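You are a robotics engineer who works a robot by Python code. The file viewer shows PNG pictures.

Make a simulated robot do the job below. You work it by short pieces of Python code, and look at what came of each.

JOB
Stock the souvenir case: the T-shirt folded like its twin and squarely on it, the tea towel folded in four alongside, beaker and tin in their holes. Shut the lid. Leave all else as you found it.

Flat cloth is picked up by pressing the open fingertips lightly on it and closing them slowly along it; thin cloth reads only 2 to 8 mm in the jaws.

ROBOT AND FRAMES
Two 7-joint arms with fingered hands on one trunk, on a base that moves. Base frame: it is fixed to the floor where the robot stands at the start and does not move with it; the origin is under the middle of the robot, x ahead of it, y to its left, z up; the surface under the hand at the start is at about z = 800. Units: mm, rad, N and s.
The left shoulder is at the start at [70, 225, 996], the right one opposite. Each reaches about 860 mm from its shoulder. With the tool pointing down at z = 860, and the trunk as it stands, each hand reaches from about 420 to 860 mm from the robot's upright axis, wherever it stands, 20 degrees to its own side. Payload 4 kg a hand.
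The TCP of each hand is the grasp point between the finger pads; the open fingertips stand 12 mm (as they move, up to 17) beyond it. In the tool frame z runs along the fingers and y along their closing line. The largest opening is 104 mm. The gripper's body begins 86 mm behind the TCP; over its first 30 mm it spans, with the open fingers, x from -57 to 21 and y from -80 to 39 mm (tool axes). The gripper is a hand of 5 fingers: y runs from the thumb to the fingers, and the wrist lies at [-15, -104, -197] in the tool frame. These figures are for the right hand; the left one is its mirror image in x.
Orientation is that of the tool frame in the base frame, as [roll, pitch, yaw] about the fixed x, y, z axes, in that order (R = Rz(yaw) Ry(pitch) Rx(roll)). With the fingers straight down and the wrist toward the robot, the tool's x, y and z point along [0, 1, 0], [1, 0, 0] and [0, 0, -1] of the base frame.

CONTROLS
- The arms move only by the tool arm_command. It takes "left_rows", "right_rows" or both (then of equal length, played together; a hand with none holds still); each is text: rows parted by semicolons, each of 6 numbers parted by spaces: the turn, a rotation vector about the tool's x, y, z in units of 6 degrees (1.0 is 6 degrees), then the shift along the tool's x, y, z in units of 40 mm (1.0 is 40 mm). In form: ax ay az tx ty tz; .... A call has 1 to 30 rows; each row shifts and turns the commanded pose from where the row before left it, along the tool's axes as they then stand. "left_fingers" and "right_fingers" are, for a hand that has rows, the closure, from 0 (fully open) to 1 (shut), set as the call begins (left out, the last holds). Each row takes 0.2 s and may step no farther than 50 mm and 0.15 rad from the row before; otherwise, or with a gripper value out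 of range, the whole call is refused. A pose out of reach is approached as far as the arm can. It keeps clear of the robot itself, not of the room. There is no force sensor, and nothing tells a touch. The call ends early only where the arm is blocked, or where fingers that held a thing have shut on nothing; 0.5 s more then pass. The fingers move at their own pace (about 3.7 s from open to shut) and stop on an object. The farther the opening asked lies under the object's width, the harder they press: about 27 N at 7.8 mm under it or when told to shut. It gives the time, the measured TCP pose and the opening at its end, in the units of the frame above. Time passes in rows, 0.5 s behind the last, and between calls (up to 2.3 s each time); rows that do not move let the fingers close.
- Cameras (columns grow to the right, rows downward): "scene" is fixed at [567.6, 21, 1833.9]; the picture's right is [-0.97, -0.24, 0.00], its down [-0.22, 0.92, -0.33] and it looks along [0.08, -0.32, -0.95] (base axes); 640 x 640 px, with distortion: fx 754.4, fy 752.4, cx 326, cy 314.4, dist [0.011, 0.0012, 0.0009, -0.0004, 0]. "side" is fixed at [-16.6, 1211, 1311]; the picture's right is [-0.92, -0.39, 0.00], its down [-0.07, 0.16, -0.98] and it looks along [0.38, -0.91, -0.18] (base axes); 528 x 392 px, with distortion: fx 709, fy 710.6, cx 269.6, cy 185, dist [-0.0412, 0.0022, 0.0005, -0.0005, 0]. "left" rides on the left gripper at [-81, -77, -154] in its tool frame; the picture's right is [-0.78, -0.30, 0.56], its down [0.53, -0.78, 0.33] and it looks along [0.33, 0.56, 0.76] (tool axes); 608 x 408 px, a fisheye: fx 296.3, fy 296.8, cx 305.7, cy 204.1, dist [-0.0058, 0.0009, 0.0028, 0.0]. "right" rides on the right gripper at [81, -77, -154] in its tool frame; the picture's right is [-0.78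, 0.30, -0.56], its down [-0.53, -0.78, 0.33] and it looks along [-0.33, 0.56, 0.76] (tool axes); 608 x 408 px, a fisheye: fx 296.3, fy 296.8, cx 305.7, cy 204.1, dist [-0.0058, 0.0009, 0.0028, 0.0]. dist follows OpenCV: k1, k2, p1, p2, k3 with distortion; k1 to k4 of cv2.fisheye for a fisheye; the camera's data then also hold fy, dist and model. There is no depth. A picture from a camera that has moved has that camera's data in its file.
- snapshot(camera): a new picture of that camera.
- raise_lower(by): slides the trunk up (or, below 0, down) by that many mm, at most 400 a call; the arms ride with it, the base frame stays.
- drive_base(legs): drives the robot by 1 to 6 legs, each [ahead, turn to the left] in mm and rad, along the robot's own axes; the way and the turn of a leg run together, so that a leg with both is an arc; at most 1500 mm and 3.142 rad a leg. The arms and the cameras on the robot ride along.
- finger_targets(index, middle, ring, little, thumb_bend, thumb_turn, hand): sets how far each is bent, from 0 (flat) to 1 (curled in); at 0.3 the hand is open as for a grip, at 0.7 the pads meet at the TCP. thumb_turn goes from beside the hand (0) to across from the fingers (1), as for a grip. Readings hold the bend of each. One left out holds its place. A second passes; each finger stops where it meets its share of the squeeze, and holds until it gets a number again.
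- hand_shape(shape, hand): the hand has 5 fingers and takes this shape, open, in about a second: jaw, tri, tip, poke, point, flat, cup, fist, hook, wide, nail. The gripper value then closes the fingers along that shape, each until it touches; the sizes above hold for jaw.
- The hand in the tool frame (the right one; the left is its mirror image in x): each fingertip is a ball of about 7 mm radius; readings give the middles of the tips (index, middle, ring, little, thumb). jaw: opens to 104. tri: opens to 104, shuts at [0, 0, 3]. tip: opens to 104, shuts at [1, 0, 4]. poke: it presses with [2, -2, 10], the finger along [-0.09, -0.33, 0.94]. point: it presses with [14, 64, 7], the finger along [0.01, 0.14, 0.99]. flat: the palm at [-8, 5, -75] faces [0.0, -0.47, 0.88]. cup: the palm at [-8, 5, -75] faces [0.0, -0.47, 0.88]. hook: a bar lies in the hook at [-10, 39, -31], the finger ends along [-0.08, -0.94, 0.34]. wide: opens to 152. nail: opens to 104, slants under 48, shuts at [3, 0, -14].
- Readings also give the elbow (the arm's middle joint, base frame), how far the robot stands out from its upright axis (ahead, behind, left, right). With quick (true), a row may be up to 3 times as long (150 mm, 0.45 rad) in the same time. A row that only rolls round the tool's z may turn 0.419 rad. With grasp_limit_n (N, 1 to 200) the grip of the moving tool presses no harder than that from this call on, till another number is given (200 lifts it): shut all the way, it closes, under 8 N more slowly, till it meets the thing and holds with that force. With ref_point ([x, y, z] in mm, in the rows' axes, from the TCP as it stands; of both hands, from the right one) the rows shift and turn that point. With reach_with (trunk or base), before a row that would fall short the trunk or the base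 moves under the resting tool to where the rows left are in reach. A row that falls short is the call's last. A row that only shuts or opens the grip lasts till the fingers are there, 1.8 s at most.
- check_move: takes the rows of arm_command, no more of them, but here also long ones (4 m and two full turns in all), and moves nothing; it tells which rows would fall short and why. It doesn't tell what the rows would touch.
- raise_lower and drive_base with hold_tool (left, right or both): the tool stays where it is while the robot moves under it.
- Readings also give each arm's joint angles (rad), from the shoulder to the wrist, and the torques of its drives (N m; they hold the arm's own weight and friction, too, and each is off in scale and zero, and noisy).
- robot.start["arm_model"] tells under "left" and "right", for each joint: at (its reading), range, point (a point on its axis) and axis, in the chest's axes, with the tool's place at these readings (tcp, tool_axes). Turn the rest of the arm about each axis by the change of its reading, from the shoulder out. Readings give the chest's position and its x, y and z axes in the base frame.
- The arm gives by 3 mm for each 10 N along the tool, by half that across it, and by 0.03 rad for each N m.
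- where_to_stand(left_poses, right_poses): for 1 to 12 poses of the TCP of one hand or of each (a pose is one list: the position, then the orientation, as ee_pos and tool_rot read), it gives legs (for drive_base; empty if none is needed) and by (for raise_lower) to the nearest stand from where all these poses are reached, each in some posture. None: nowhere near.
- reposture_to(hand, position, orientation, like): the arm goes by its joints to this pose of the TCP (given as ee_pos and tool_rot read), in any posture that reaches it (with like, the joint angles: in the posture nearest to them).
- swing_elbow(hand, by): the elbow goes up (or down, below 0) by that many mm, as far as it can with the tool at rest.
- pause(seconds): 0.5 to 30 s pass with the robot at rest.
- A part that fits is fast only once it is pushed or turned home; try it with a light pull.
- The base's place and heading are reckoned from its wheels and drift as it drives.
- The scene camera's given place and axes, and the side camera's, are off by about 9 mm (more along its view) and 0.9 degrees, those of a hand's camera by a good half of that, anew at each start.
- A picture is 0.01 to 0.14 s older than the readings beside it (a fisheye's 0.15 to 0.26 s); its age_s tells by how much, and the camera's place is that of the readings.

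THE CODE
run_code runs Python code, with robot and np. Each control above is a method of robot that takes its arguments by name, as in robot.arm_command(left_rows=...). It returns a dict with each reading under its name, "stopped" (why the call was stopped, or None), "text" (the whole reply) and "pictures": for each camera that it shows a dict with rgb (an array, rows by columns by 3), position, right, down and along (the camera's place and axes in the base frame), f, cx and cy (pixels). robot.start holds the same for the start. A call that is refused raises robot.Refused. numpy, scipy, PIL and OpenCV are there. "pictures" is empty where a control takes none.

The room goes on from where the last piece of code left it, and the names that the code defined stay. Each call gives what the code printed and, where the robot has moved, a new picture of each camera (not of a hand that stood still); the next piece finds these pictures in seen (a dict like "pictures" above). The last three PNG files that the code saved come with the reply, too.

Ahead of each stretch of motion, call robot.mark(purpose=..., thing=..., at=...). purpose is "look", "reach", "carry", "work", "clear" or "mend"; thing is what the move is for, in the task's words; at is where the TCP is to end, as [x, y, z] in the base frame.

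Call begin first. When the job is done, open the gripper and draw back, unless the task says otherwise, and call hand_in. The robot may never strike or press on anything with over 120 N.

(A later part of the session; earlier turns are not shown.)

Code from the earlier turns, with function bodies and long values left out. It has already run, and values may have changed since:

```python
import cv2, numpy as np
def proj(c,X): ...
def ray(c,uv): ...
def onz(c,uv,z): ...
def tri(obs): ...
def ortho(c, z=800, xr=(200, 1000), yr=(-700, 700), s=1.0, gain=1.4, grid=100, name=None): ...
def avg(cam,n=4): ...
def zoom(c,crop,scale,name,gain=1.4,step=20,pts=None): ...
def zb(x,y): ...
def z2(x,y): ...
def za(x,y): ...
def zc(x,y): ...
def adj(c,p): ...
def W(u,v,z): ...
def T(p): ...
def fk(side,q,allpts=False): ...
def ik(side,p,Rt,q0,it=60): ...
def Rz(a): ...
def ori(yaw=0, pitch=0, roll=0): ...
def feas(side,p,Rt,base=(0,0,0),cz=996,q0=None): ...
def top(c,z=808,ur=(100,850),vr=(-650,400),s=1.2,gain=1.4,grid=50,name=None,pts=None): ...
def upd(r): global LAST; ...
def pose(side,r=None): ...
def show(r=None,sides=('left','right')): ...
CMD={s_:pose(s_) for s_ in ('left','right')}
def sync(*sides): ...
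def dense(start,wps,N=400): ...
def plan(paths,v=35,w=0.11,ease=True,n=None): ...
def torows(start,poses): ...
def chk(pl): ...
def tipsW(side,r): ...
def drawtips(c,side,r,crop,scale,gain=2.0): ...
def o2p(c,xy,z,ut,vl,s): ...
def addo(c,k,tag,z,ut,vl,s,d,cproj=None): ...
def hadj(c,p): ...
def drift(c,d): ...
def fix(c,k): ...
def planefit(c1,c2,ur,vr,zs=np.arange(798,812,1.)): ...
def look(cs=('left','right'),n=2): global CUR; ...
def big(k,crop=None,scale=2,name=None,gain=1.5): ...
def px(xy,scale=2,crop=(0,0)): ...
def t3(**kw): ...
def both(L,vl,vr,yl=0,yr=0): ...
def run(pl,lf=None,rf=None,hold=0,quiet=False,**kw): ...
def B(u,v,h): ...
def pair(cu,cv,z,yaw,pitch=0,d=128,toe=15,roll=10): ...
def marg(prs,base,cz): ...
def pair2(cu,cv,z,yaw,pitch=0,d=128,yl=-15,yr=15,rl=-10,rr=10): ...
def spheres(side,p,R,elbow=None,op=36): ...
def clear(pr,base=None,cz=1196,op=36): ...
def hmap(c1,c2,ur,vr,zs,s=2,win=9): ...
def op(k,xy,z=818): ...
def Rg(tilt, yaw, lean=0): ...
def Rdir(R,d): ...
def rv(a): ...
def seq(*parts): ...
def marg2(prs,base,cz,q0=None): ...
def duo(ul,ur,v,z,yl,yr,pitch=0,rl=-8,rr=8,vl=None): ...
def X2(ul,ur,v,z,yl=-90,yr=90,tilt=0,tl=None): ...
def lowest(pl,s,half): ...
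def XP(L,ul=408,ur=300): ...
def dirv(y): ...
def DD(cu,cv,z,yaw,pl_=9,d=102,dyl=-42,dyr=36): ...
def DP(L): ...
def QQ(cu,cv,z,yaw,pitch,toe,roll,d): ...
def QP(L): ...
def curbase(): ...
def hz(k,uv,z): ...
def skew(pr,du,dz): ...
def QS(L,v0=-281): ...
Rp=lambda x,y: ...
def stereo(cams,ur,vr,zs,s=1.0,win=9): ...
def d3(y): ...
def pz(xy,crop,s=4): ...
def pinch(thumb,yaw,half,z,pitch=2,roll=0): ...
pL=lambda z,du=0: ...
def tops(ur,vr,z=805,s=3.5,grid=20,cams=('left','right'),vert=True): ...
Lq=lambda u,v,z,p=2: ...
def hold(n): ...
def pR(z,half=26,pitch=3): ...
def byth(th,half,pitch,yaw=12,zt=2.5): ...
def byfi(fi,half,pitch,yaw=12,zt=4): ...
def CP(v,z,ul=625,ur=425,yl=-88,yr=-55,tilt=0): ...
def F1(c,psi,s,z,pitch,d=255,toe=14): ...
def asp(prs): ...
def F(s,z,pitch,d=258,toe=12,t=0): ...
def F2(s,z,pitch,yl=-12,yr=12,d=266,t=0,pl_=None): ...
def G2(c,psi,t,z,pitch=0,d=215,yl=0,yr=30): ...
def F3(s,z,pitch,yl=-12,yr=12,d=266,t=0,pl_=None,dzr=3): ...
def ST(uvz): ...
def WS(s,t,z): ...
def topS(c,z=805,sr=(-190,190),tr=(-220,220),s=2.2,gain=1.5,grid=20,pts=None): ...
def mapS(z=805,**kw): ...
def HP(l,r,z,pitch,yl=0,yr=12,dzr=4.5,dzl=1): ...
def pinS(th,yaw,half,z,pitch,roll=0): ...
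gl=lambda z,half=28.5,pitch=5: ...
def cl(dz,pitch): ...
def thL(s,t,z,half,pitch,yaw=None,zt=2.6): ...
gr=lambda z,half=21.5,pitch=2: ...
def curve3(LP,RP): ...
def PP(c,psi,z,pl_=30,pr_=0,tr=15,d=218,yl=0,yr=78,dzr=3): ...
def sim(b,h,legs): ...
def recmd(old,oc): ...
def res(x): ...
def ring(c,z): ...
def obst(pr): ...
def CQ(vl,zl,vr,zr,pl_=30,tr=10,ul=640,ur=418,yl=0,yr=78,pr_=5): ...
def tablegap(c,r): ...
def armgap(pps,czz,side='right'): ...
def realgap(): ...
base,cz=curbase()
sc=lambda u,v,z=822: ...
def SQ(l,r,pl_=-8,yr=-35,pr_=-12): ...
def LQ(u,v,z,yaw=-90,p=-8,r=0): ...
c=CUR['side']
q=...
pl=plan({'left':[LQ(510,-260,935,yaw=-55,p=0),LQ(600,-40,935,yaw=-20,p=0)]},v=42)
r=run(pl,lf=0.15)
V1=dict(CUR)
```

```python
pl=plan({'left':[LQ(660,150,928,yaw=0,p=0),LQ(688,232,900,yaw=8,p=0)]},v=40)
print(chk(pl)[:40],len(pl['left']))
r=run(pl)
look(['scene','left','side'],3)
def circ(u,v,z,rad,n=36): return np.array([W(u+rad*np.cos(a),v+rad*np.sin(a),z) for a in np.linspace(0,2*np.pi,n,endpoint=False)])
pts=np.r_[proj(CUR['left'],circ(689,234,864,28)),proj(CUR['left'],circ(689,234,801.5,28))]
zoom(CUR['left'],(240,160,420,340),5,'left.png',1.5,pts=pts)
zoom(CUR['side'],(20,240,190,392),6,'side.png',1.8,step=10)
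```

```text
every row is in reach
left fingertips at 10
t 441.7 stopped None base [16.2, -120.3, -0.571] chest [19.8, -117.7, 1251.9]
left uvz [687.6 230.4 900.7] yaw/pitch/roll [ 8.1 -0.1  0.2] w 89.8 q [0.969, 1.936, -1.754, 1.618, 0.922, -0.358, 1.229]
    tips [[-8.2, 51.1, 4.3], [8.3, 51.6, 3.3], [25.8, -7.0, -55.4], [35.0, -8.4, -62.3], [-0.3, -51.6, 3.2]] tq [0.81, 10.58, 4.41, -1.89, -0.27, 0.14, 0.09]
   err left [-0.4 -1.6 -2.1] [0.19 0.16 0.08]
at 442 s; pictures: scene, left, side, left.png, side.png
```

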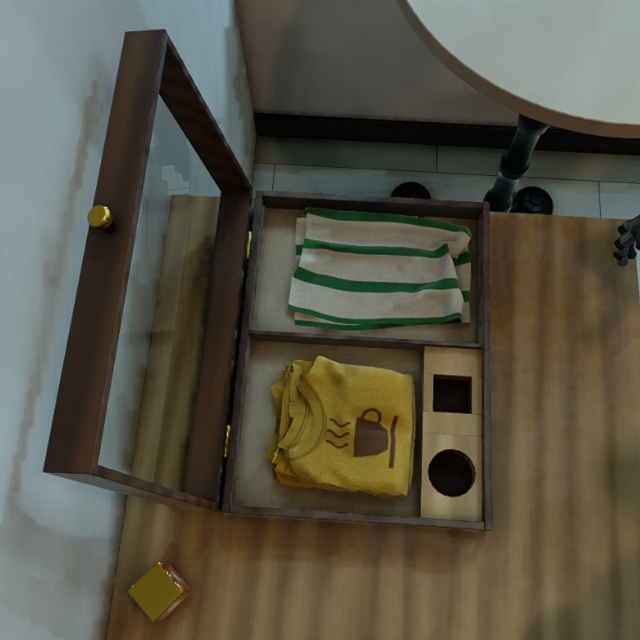

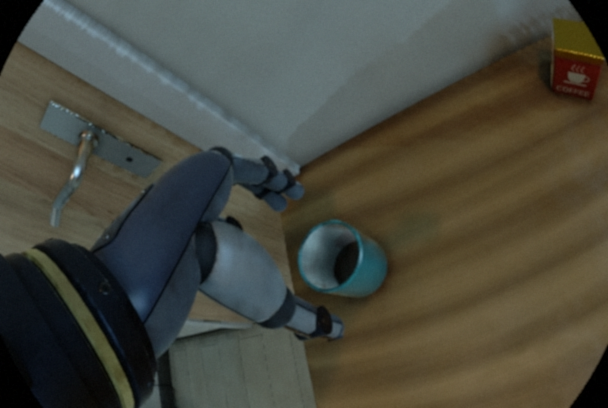

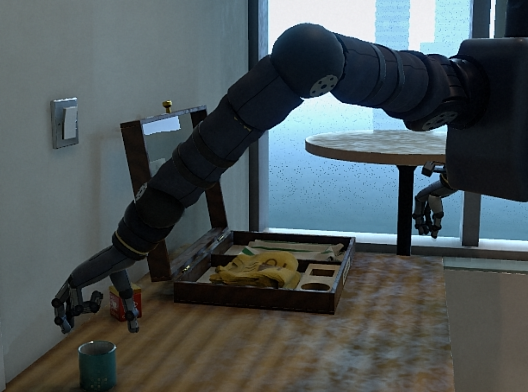

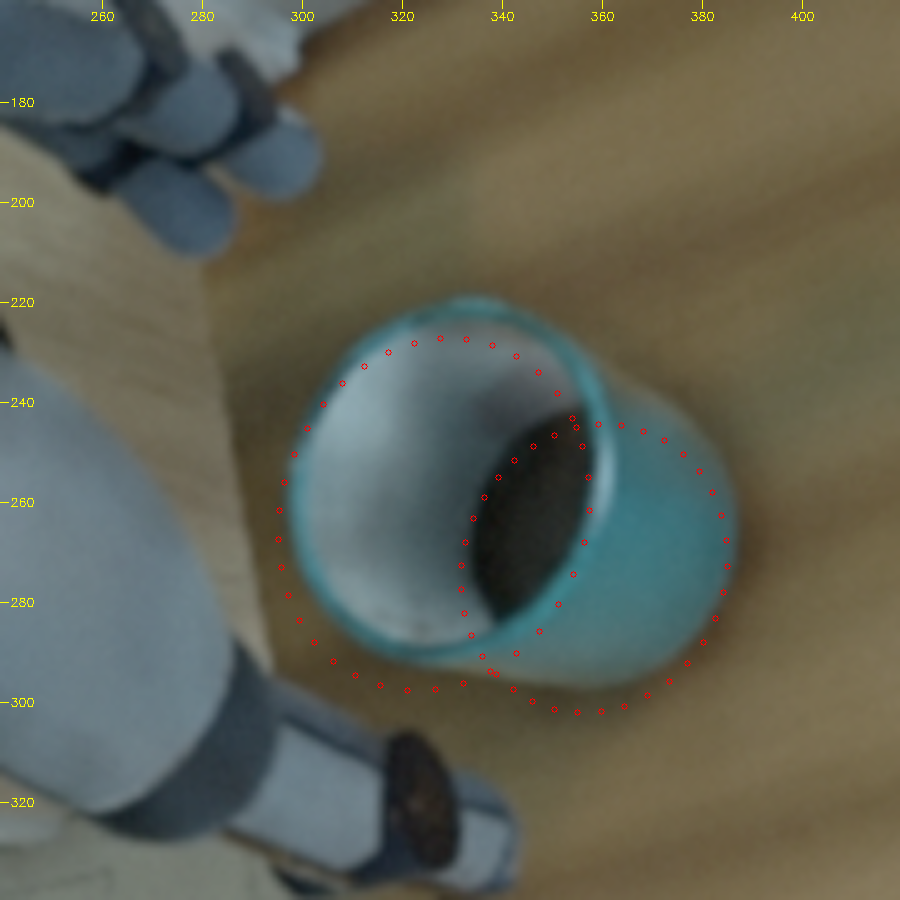

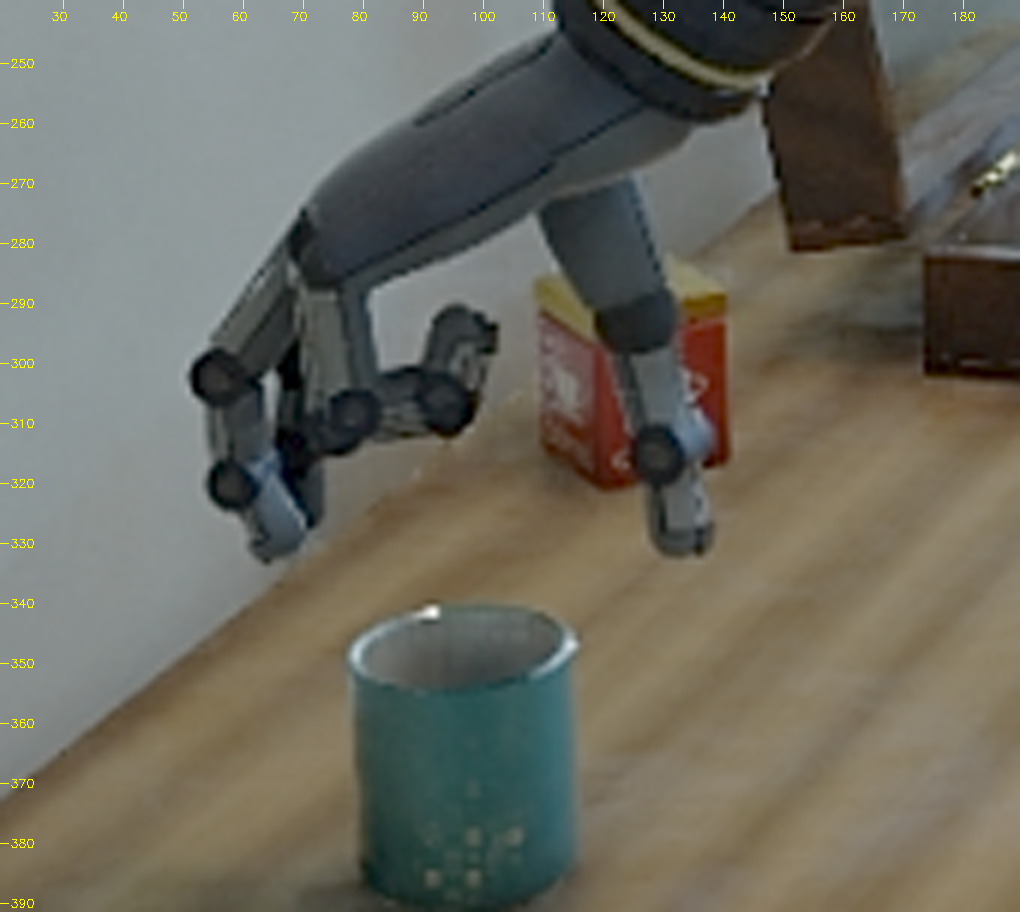

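```python
from scipy.optimize import least_squares
V2=dict(CUR)
def zp(x,y,crop,s): return (crop[0]+x/s-0.5,crop[1]+y/s-0.5)
c2=(240,160)
rim2=[zp(x,y,c2,5) for x,y in [(470,296),(400,310),(335,372),(298,450),(290,520),(305,590),(355,645),(425,665),(495,648),(560,600),(603,530),(616,460),(598,380),(545,318)]]
foot2=[zp(x,y,c2,5) for x,y in [(700,430),(730,480),(738,530),(725,595),(685,652),(630,682),(580,690)]]
c1=(150,325)
rim1=[zp(x,y,c1,10) for x,y in [(112,310),(120,400),(150,490),(225,550),(290,510),(330,420),(332,330),(305,220),(250,160)]]
foot1=[zp(x,y,c1,10) for x,y in [(600,205),(650,280),(668,360),(655,450),(600,520)]]
cs=(60,270)
rims=[zp(x,y,cs,8) for x,y in [(145,635),(200,585),(320,565),(410,575),(451,615),(400,665),(280,690),(180,675)]]
def cres(c,pts,u,v,z,rad):
    P_=proj(c,circ(u,v,z,rad,720)); return [np.sqrt(((P_-np.array(p))**2).sum(1)).min() for p in pts]
def f(x):
    u,v,z,rad=x
    return np.r_[cres(V2['left'],rim2,u,v,z,rad),cres(V2['left'],foot2,u,v,801.5,rad),cres(V1['left'],rim1,u,v,z,rad),cres(V1['left'],foot1,u,v,801.5,rad),cres(V2['side'],rims,u,v,z,rad)]
s=least_squares(f,[693,231,864,28],diff_step=1e-4); print(s.x.round(1),np.abs(s.fun).mean().round(2))
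def f2(x):
    u,v,z,rad=x
    return np.r_[cres(V2['left'],rim2,u,v,z,rad),cres(V2['left'],foot2,u,v,801.5,rad)]
s2=least_squares(f2,s.x,diff_step=1e-4); print(s2.x.round(1),np.abs(s2.fun).mean().round(2))
tp=tipsW('left',LAST); print(proj(V2['left'],tp).round(1),proj(V2['side'],tp).round(1))
print('seen: index',zp(277,155,c2,5),'middle',zp(188,210,c2,5))
```

```text
[693.2 231.  863.7  29.2] 1.12
[694.8 231.8 860.1  29.8] 0.41
[[294.1 190.4]
 [277.  201. ]
 [214.5 262.4]
 [195.7 268.9]
 [329.6 324.3]] [[ 67.4 325.1]
 [ 63.4 328.3]
 [ 94.8 296.7]
 [ 93.6 294.3]
 [130.  328. ]]
seen: index (294.9, 190.5) middle (277.1, 201.5)
at 442 s; pictures: none, as the robot has not moved
```

```python
pl=plan({'left':[LQ(694,232.8,880,yaw=8,p=0),LQ(694.3,233,849.3,yaw=8,p=0)]},v=16)
r=run(pl,lf=0.27)
r=run({'left':[CMD['left']]*3},lf=1.0,grasp_limit_n=14)
look(['left','side'],2)
big('left',None,2,'left.png'); zoom(CUR['side'],(20,240,190,392),6,'side.png',1.8,step=10)
```

```text
t 443.0 stopped None base [16.2, -120.3, -0.571] chest [19.7, -117.6, 1251.9]
left uvz [694.  231.9 850.7] yaw/pitch/roll [ 8.1 -0.   0.2] w 77.2 q [1.075, 1.82, -1.95, 1.503, 0.717, -0.291, 1.447]
    tips [[-8.4, 44.0, 4.2], [7.4, 45.1, 4.1], [25.8, -7.0, -55.4], [37.2, -7.3, -62.2], [-0.5, -45.1, 2.5]] tq [1.68, 8.72, 4.58, -2.2, -0.28, 0.06, 0.11]
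   err left [-0.3 -1.1 -1.4] [0.21 0.09 0.08]
t 445.3 stopped None base [16.2, -120.3, -0.571] chest [19.7, -117.6, 1251.9]
left uvz [694.  232.  850.8] yaw/pitch/roll [ 8.1 -0.   0.3] w 48.5 q [1.077, 1.82, -1.951, 1.503, 0.716, -0.293, 1.449]
    tips [[-9.4, 30.4, 3.3], [9.1, 28.9, 3.6], [25.3, -7.9, -62.0], [36.3, -8.2, -68.2], [-0.1, -36.0, 3.0]] tq [1.17, 9.11, 3.91, -2.43, -0.15, 0.04, 0.19]
   err left [-0.3 -1.  -1.3] [0.26 0.11 0.08]
at 445 s; pictures: scene, left, side, left.png, side.png
```

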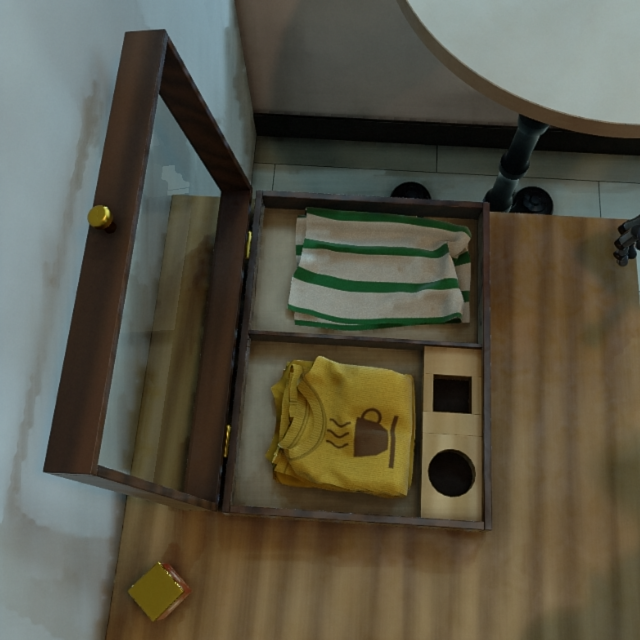

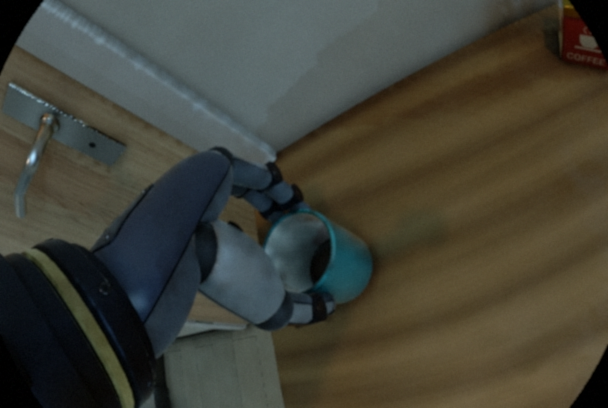

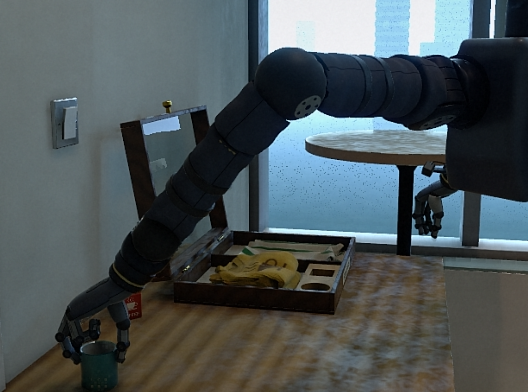

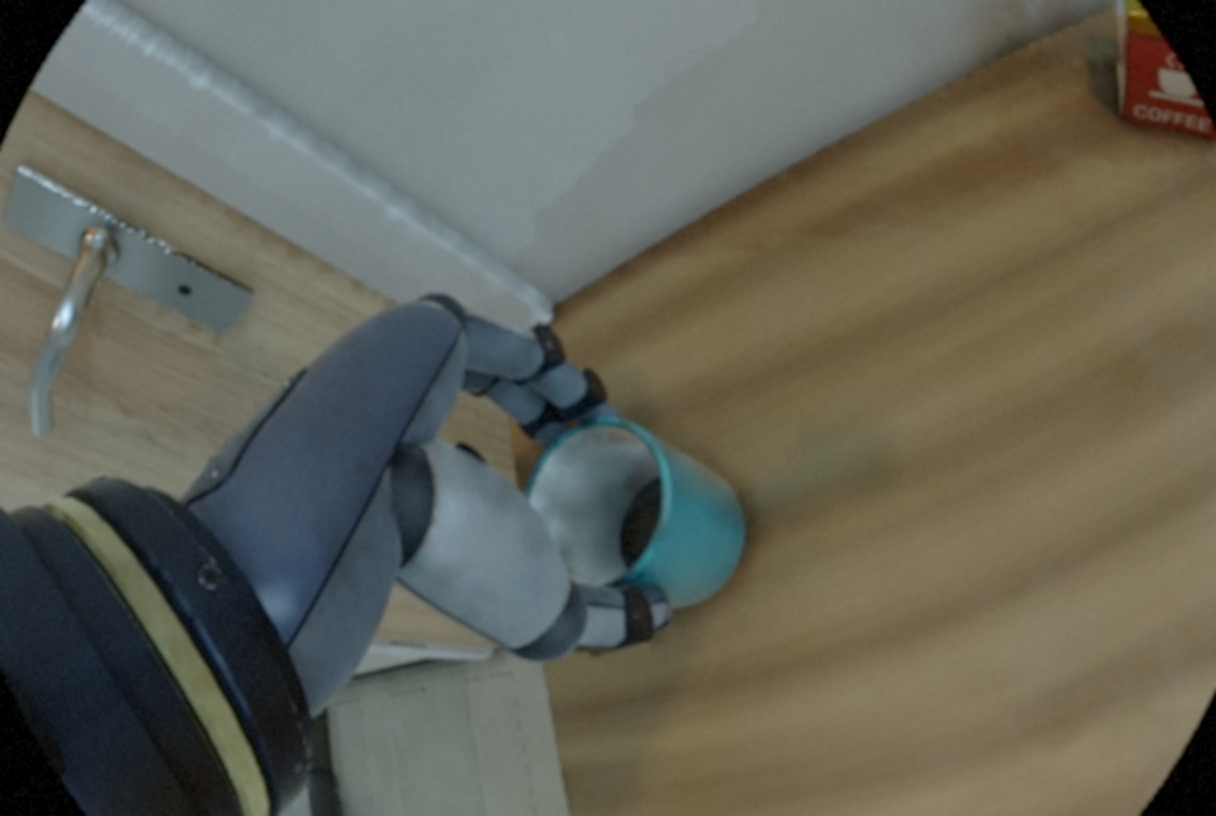

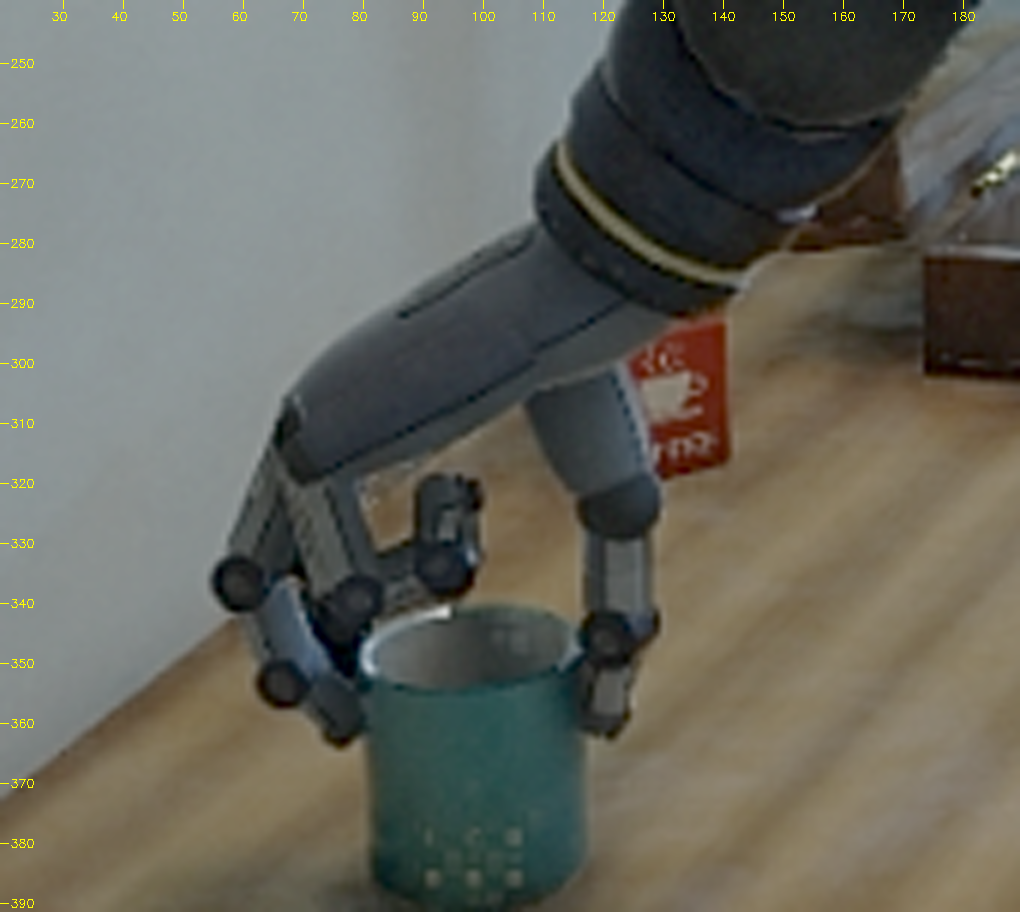

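```python
V3=dict(CUR); PV3=pose('left')
wp=[LQ(688,222,885,yaw=4,p=0),LQ(590,40,918,yaw=-45,p=0),LQ(465,-165,918,yaw=-80,p=0),LQ(417,-226,903,yaw=-90,p=0)]
pl=plan({'left':wp},v=34)
print(chk(pl)[:40],len(pl['left']),marg([{'left':p} for p in pl['left'][::2]],base,cz).round(2))
robot.mark(purpose='carry',thing='beaker',at=[float(x) for x in W(417,-227,859).round(0)])
r=run(pl)
look(['left','side','scene'],3)
zoom(CUR['left'],(250,170,450,370),5,'left.png',1.5); zoom(CUR['side'],(270,200,370,320),8,'side.png',1.8,step=10)
```

```text
every row is in reach
left fingertips at 22 [0.73 0.65 0.6  0.57 0.56 0.49 0.39 0.31 0.25 0.21 0.16]
t 450.2 stopped None base [16.2, -120.3, -0.571] chest [19.7, -117.7, 1252.1]
left uvz [ 416.1 -227.3  903.7] yaw/pitch/roll [-90.   -0.1  -0.1] w 48.5 q [0.45, 1.265, -0.929, 2.297, 0.935, -0.796, 0.202]
    tips [[-9.4, 30.4, 3.3], [9.1, 28.9, 3.6], [25.1, -4.5, -66.0], [37.2, -4.9, -70.0], [-0.1, -36.0, 3.0]] tq [7.85, 7.58, 5.36, 2.78, -0.06, 0.86, 0.07]
   err left [-0.9 -1.3 -2.1] [ 0.07  0.13 -0.01]
at 450 s; pictures: scene, left, side, left.png, side.png
```

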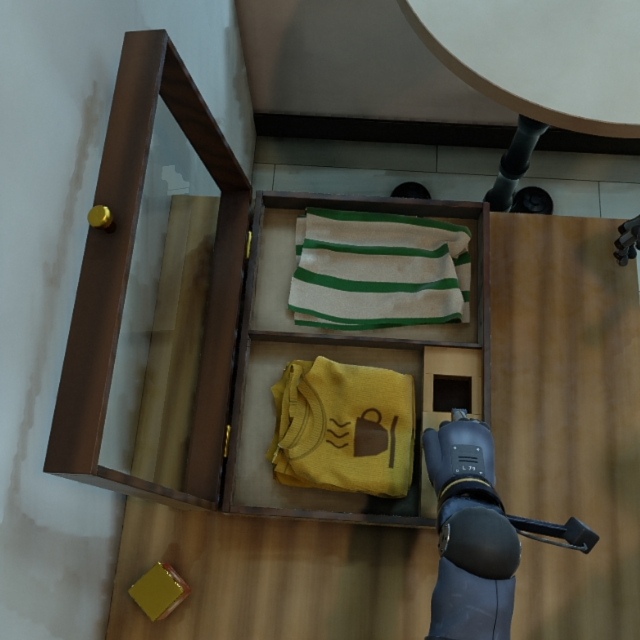

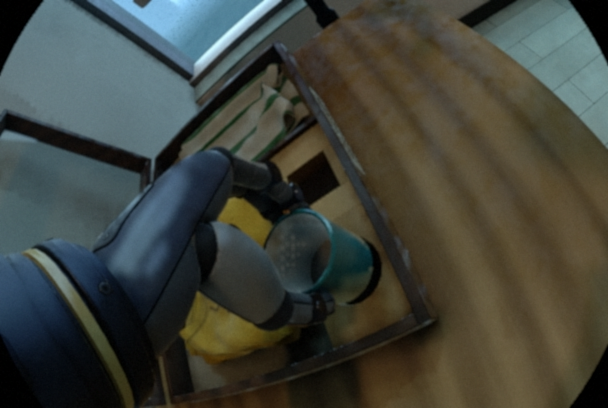

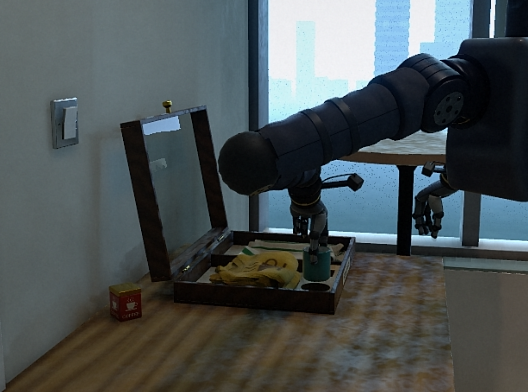

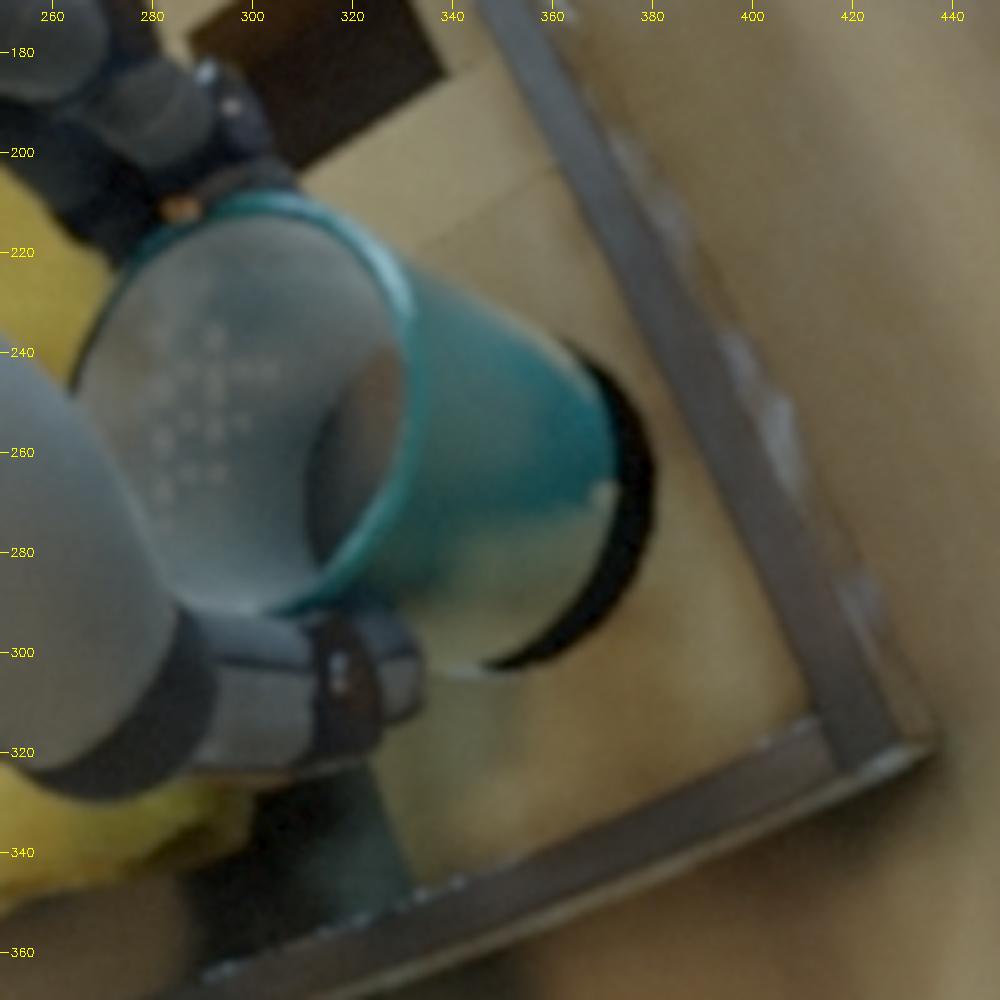

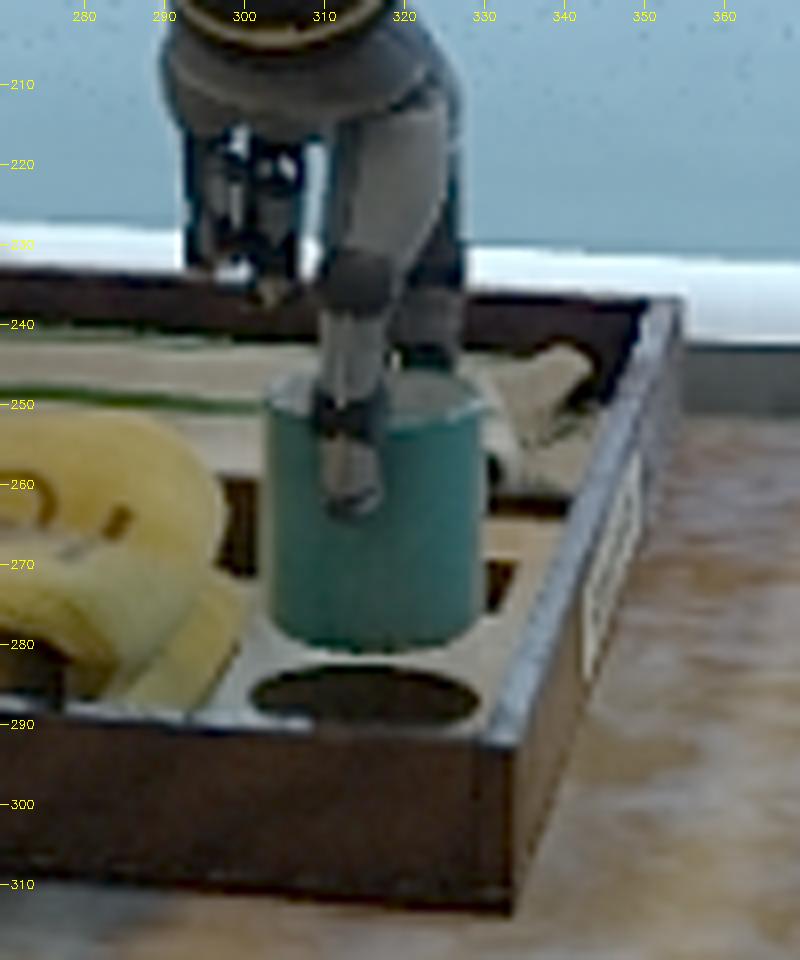

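```python
V4=dict(CUR); c4=(250,170)
foot=[zp(x,y,c4,5) for x,y in [(580,368),(603,410),(616,460),(613,520),(592,580),(555,630),(505,660),(470,675)]]
hole=[zp(x,y,c4,5) for x,y in [(565,338),(605,365),(640,415),(657,470),(653,530),(630,590),(590,635),(550,660),(505,672)]]
rim=[zp(x,y,c4,5) for x,y in [(75,385),(105,300),(160,230),(270,190),(340,208),(400,262),(428,350),(425,450),(395,530),(340,595)]]
zb=T(pose('left')[0])[2]-49.3
def fitc(c,pts,z,rad,x0): 
    s=least_squares(lambda x:np.array(cres(c,pts,x[0],x[1],z,rad)),x0,diff_step=1e-4); return s.x.round(1),np.abs(s.fun).mean().round(2)
for rb,rh in [(28,30.5),(28.5,30.8),(29,31)]:
    print(rb,'foot',fitc(V4['left'],foot,zb,rb,[414,-225]),'rim',fitc(V4['left'],rim,zb+61,rb,[414,-225]),'hole',fitc(V4['left'],hole,834,rh,[415,-226]),fitc(V4['left'],hole,836,rh,[415,-226]))
print('sq corner',T(onz(V4['left'],zp(447,75,c4,5),834)),T(onz(V4['left'],zp(187,38,c4,5),834)))
print(T(onz(V4['side'],zp(365.5,697,(270,200),8),834)))
```

```text
28 foot (array([ 413.9, -222.4]), np.float64(0.43)) rim (array([ 412.8, -224. ]), np.float64(0.78)) hole (array([ 415.8, -226.5]), np.float64(0.21)) (array([ 415.3, -226. ]), np.float64(0.25))
28.5 foot (array([ 414.3, -222.8]), np.float64(0.35)) rim (array([ 413.3, -224. ]), np.float64(0.63)) hole (array([ 416.1, -226.7]), np.float64(0.25)) (array([ 415.6, -226.1]), np.float64(0.33))
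29 foot (array([ 414.7, -223.2]), np.float64(0.27)) rim (array([ 413.8, -223.8]), np.float64(0.59)) hole (array([ 416.3, -226.8]), np.float64(0.31)) (array([ 415.9, -226.3]), np.float64(0.4))
sq corner [ 390.73105741 -305.76521248  834.        ] [ 440.32919299 -353.78790868  834.        ]
[ 414.30041014 -226.28832506  834.        ]
at 450 s; pictures: none, as the robot has not moved
```

```python
pl=plan({'left':[LQ(419.1,-229.4,893,p=0),LQ(419.1,-229.4,876,p=0)]},v=6)
r=run(pl)
look(['left','side'],3)
zoom(CUR['left'],(250,170,450,370),5,'left.png',1.5); zoom(CUR['side'],(270,200,370,320),8,'side.png',1.8,step=10)
```

```text
t 451.9 stopped None base [16.2, -120.3, -0.571] chest [19.8, -117.8, 1252.1]
left uvz [ 418.3 -230.5  876.3] yaw/pitch/roll [-90.   -0.1  -0.1] w 48.5 q [0.414, 1.222, -0.953, 2.236, 0.881, -0.757, 0.187]
    tips [[-8.2, 29.2, 4.3], [8.6, 29.1, 3.8], [25.1, -4.5, -66.0], [37.2, -4.9, -70.0], [-0.1, -36.0, 3.0]] tq [7.41, 7.66, 5.29, 2.96, -0.14, 0.93, 0.22]
   err left [-0.8 -1.1 -2.5] [ 0.07  0.13 -0.01]
at 452 s; pictures: scene, left, side, left.png, side.png
```

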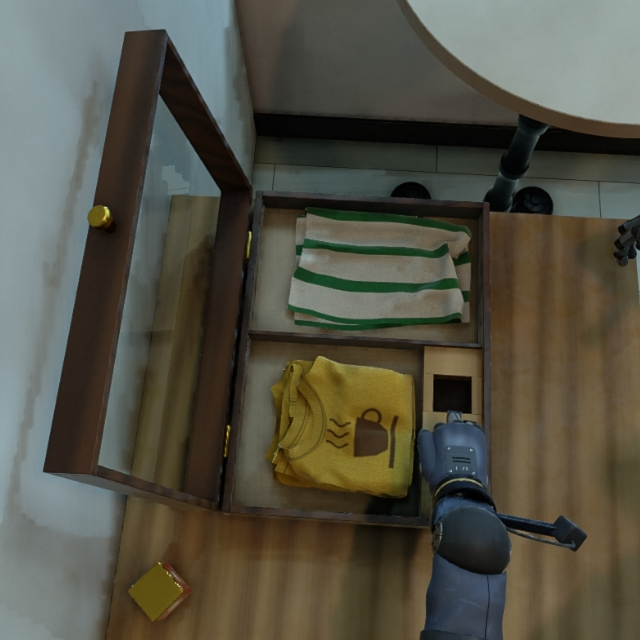

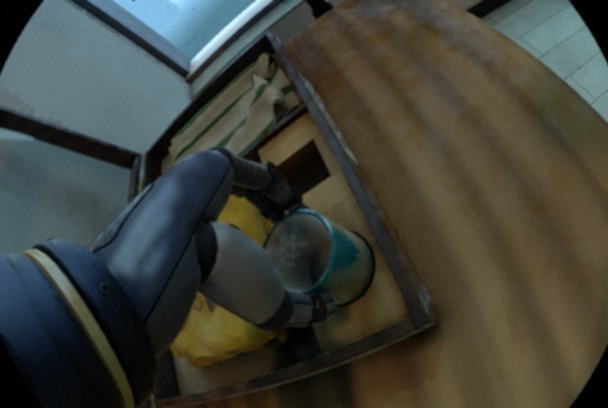

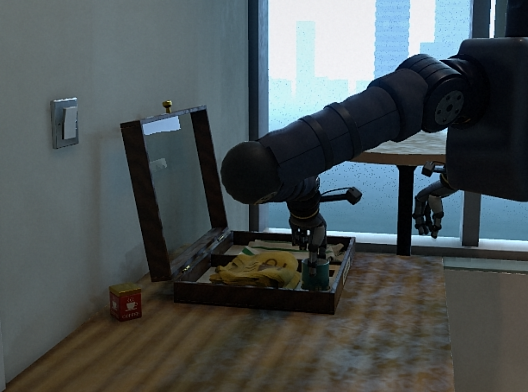

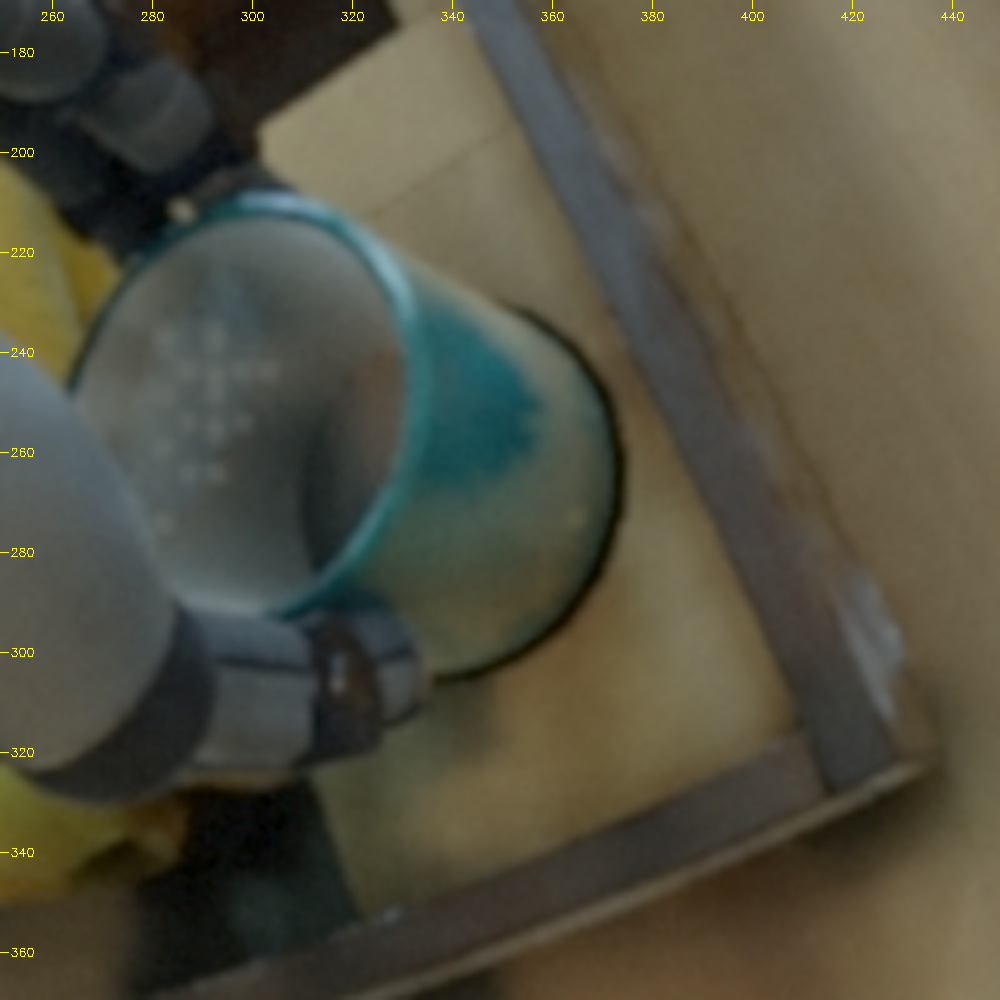

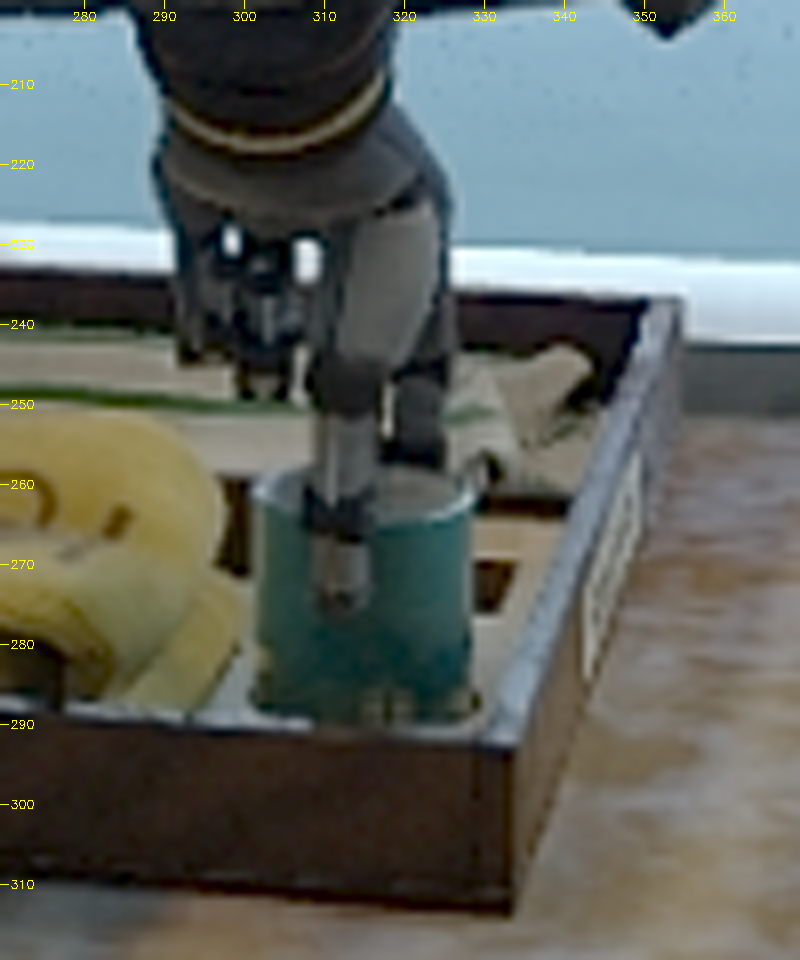

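```python
pl=plan({'left':[LQ(419.0,-229.4,856.5,p=0)]},v=6)
r=run(pl)
look(['left','side'],2)
zoom(CUR['left'],(250,170,450,370),5,'left.png',1.5); zoom(CUR['side'],(270,200,370,320),8,'side.png',1.8,step=10)
```

```text
t 453.4 stopped None base [16.2, -120.3, -0.571] chest [19.3, -117.9, 1252.1]
left uvz [ 418.  -230.3  858.6] yaw/pitch/roll [-90.  -0.   0.] w 48.8 q [0.386, 1.199, -0.969, 2.197, 0.846, -0.724, 0.178]
    tips [[-8.2, 29.2, 4.3], [8.6, 29.1, 3.8], [25.1, -4.5, -66.0], [37.2, -4.9, -70.0], [0.3, -36.3, 2.8]] tq [7.2, 7.9, 4.85, 2.68, -0.18, 0.43, 0.13]
   err left [-1.  -0.9 -0.7] [ 0.02  0.   -0.01]
at 453 s; pictures: scene, left, side, left.png, side.png
```

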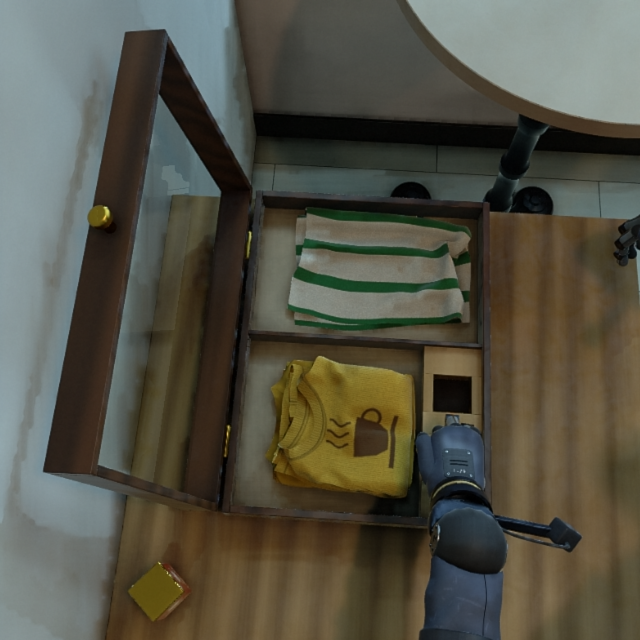

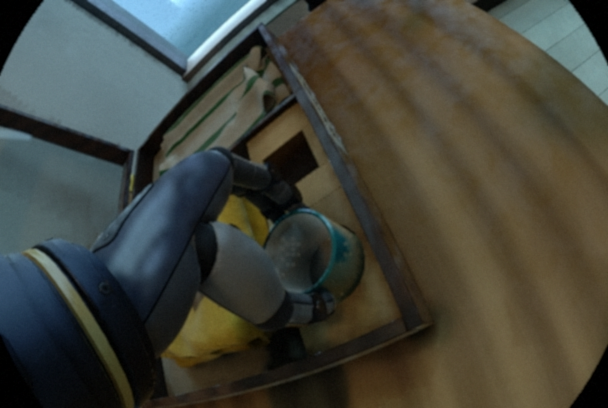

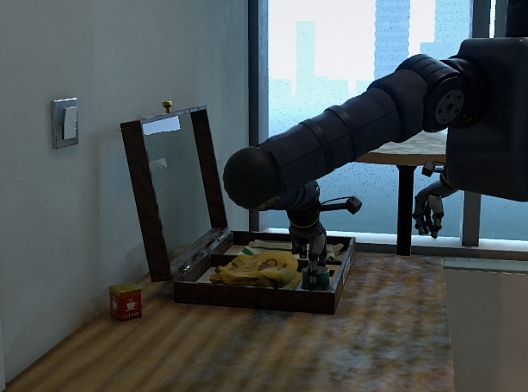

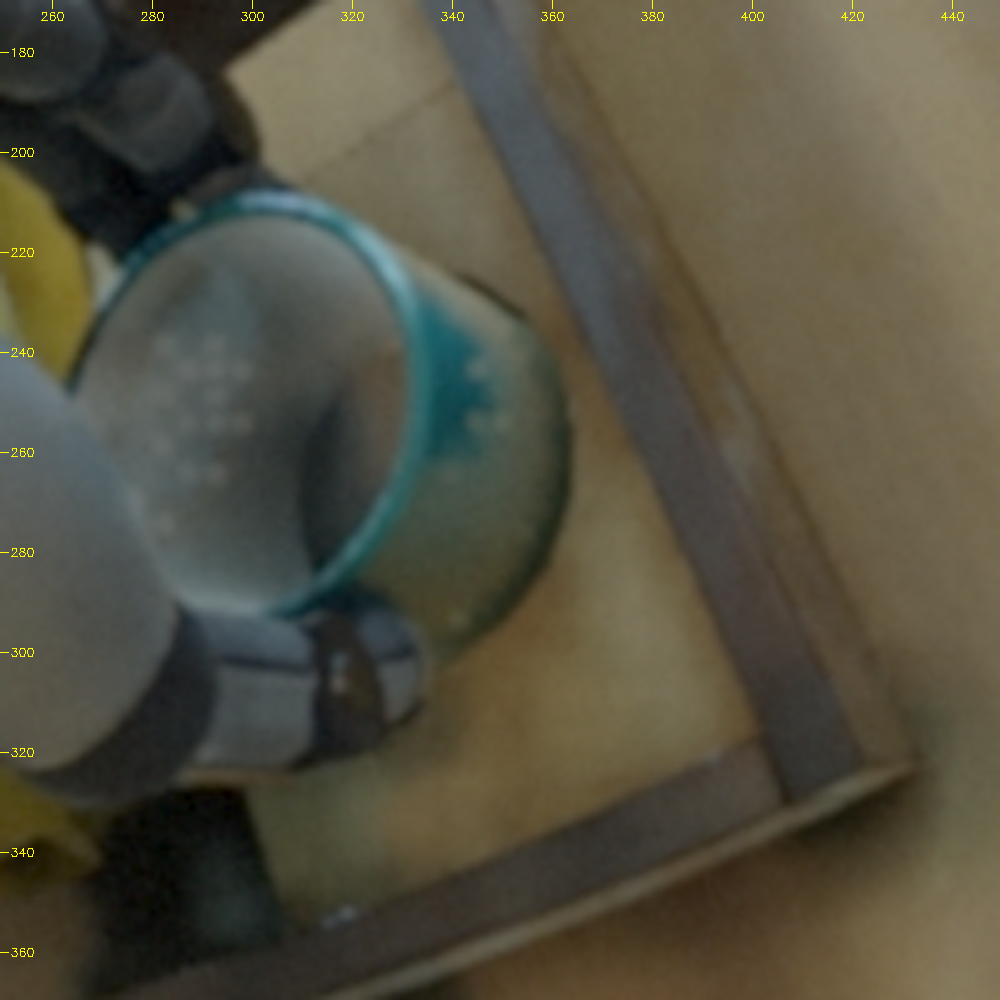

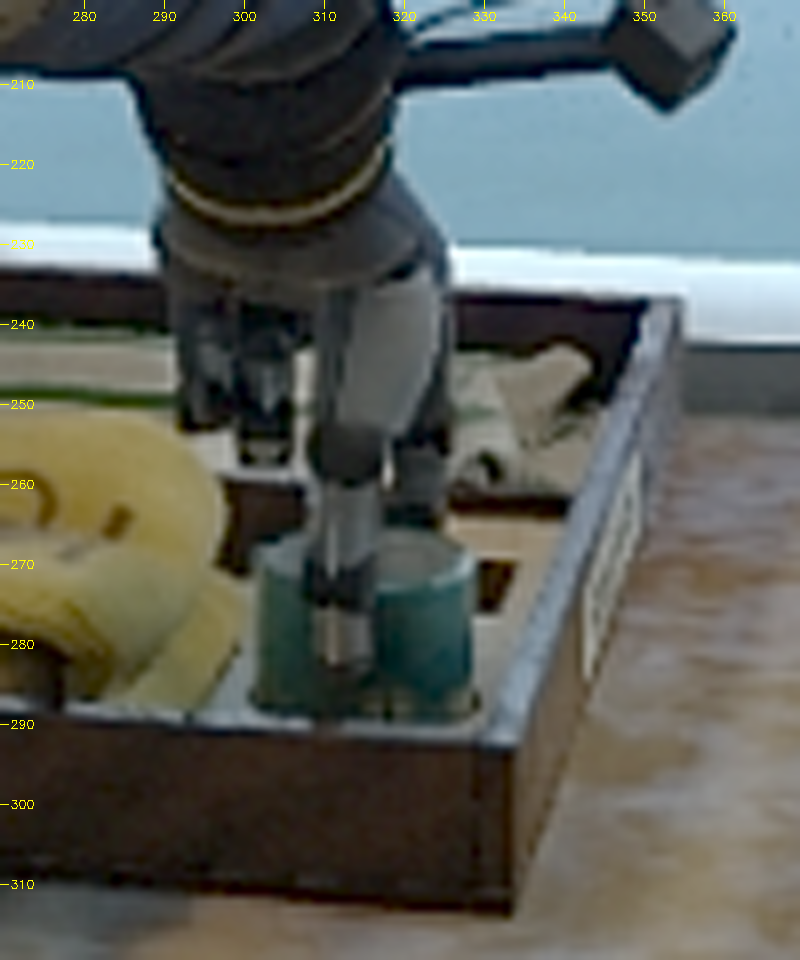

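```python
look(['scene','side'],6)
zoom(CUR['scene'],(110,545,210,635),10,'scene.png',1.4,step=10)
zoom(V2['left'],(520,0,608,115),9,'left.png',1.6,step=10)
zoom(CUR['side'],(95,272,155,330),14,'side.png',1.6,step=10)
```

```text
at 453 s; pictures: scene.png, left.png, side.png
```

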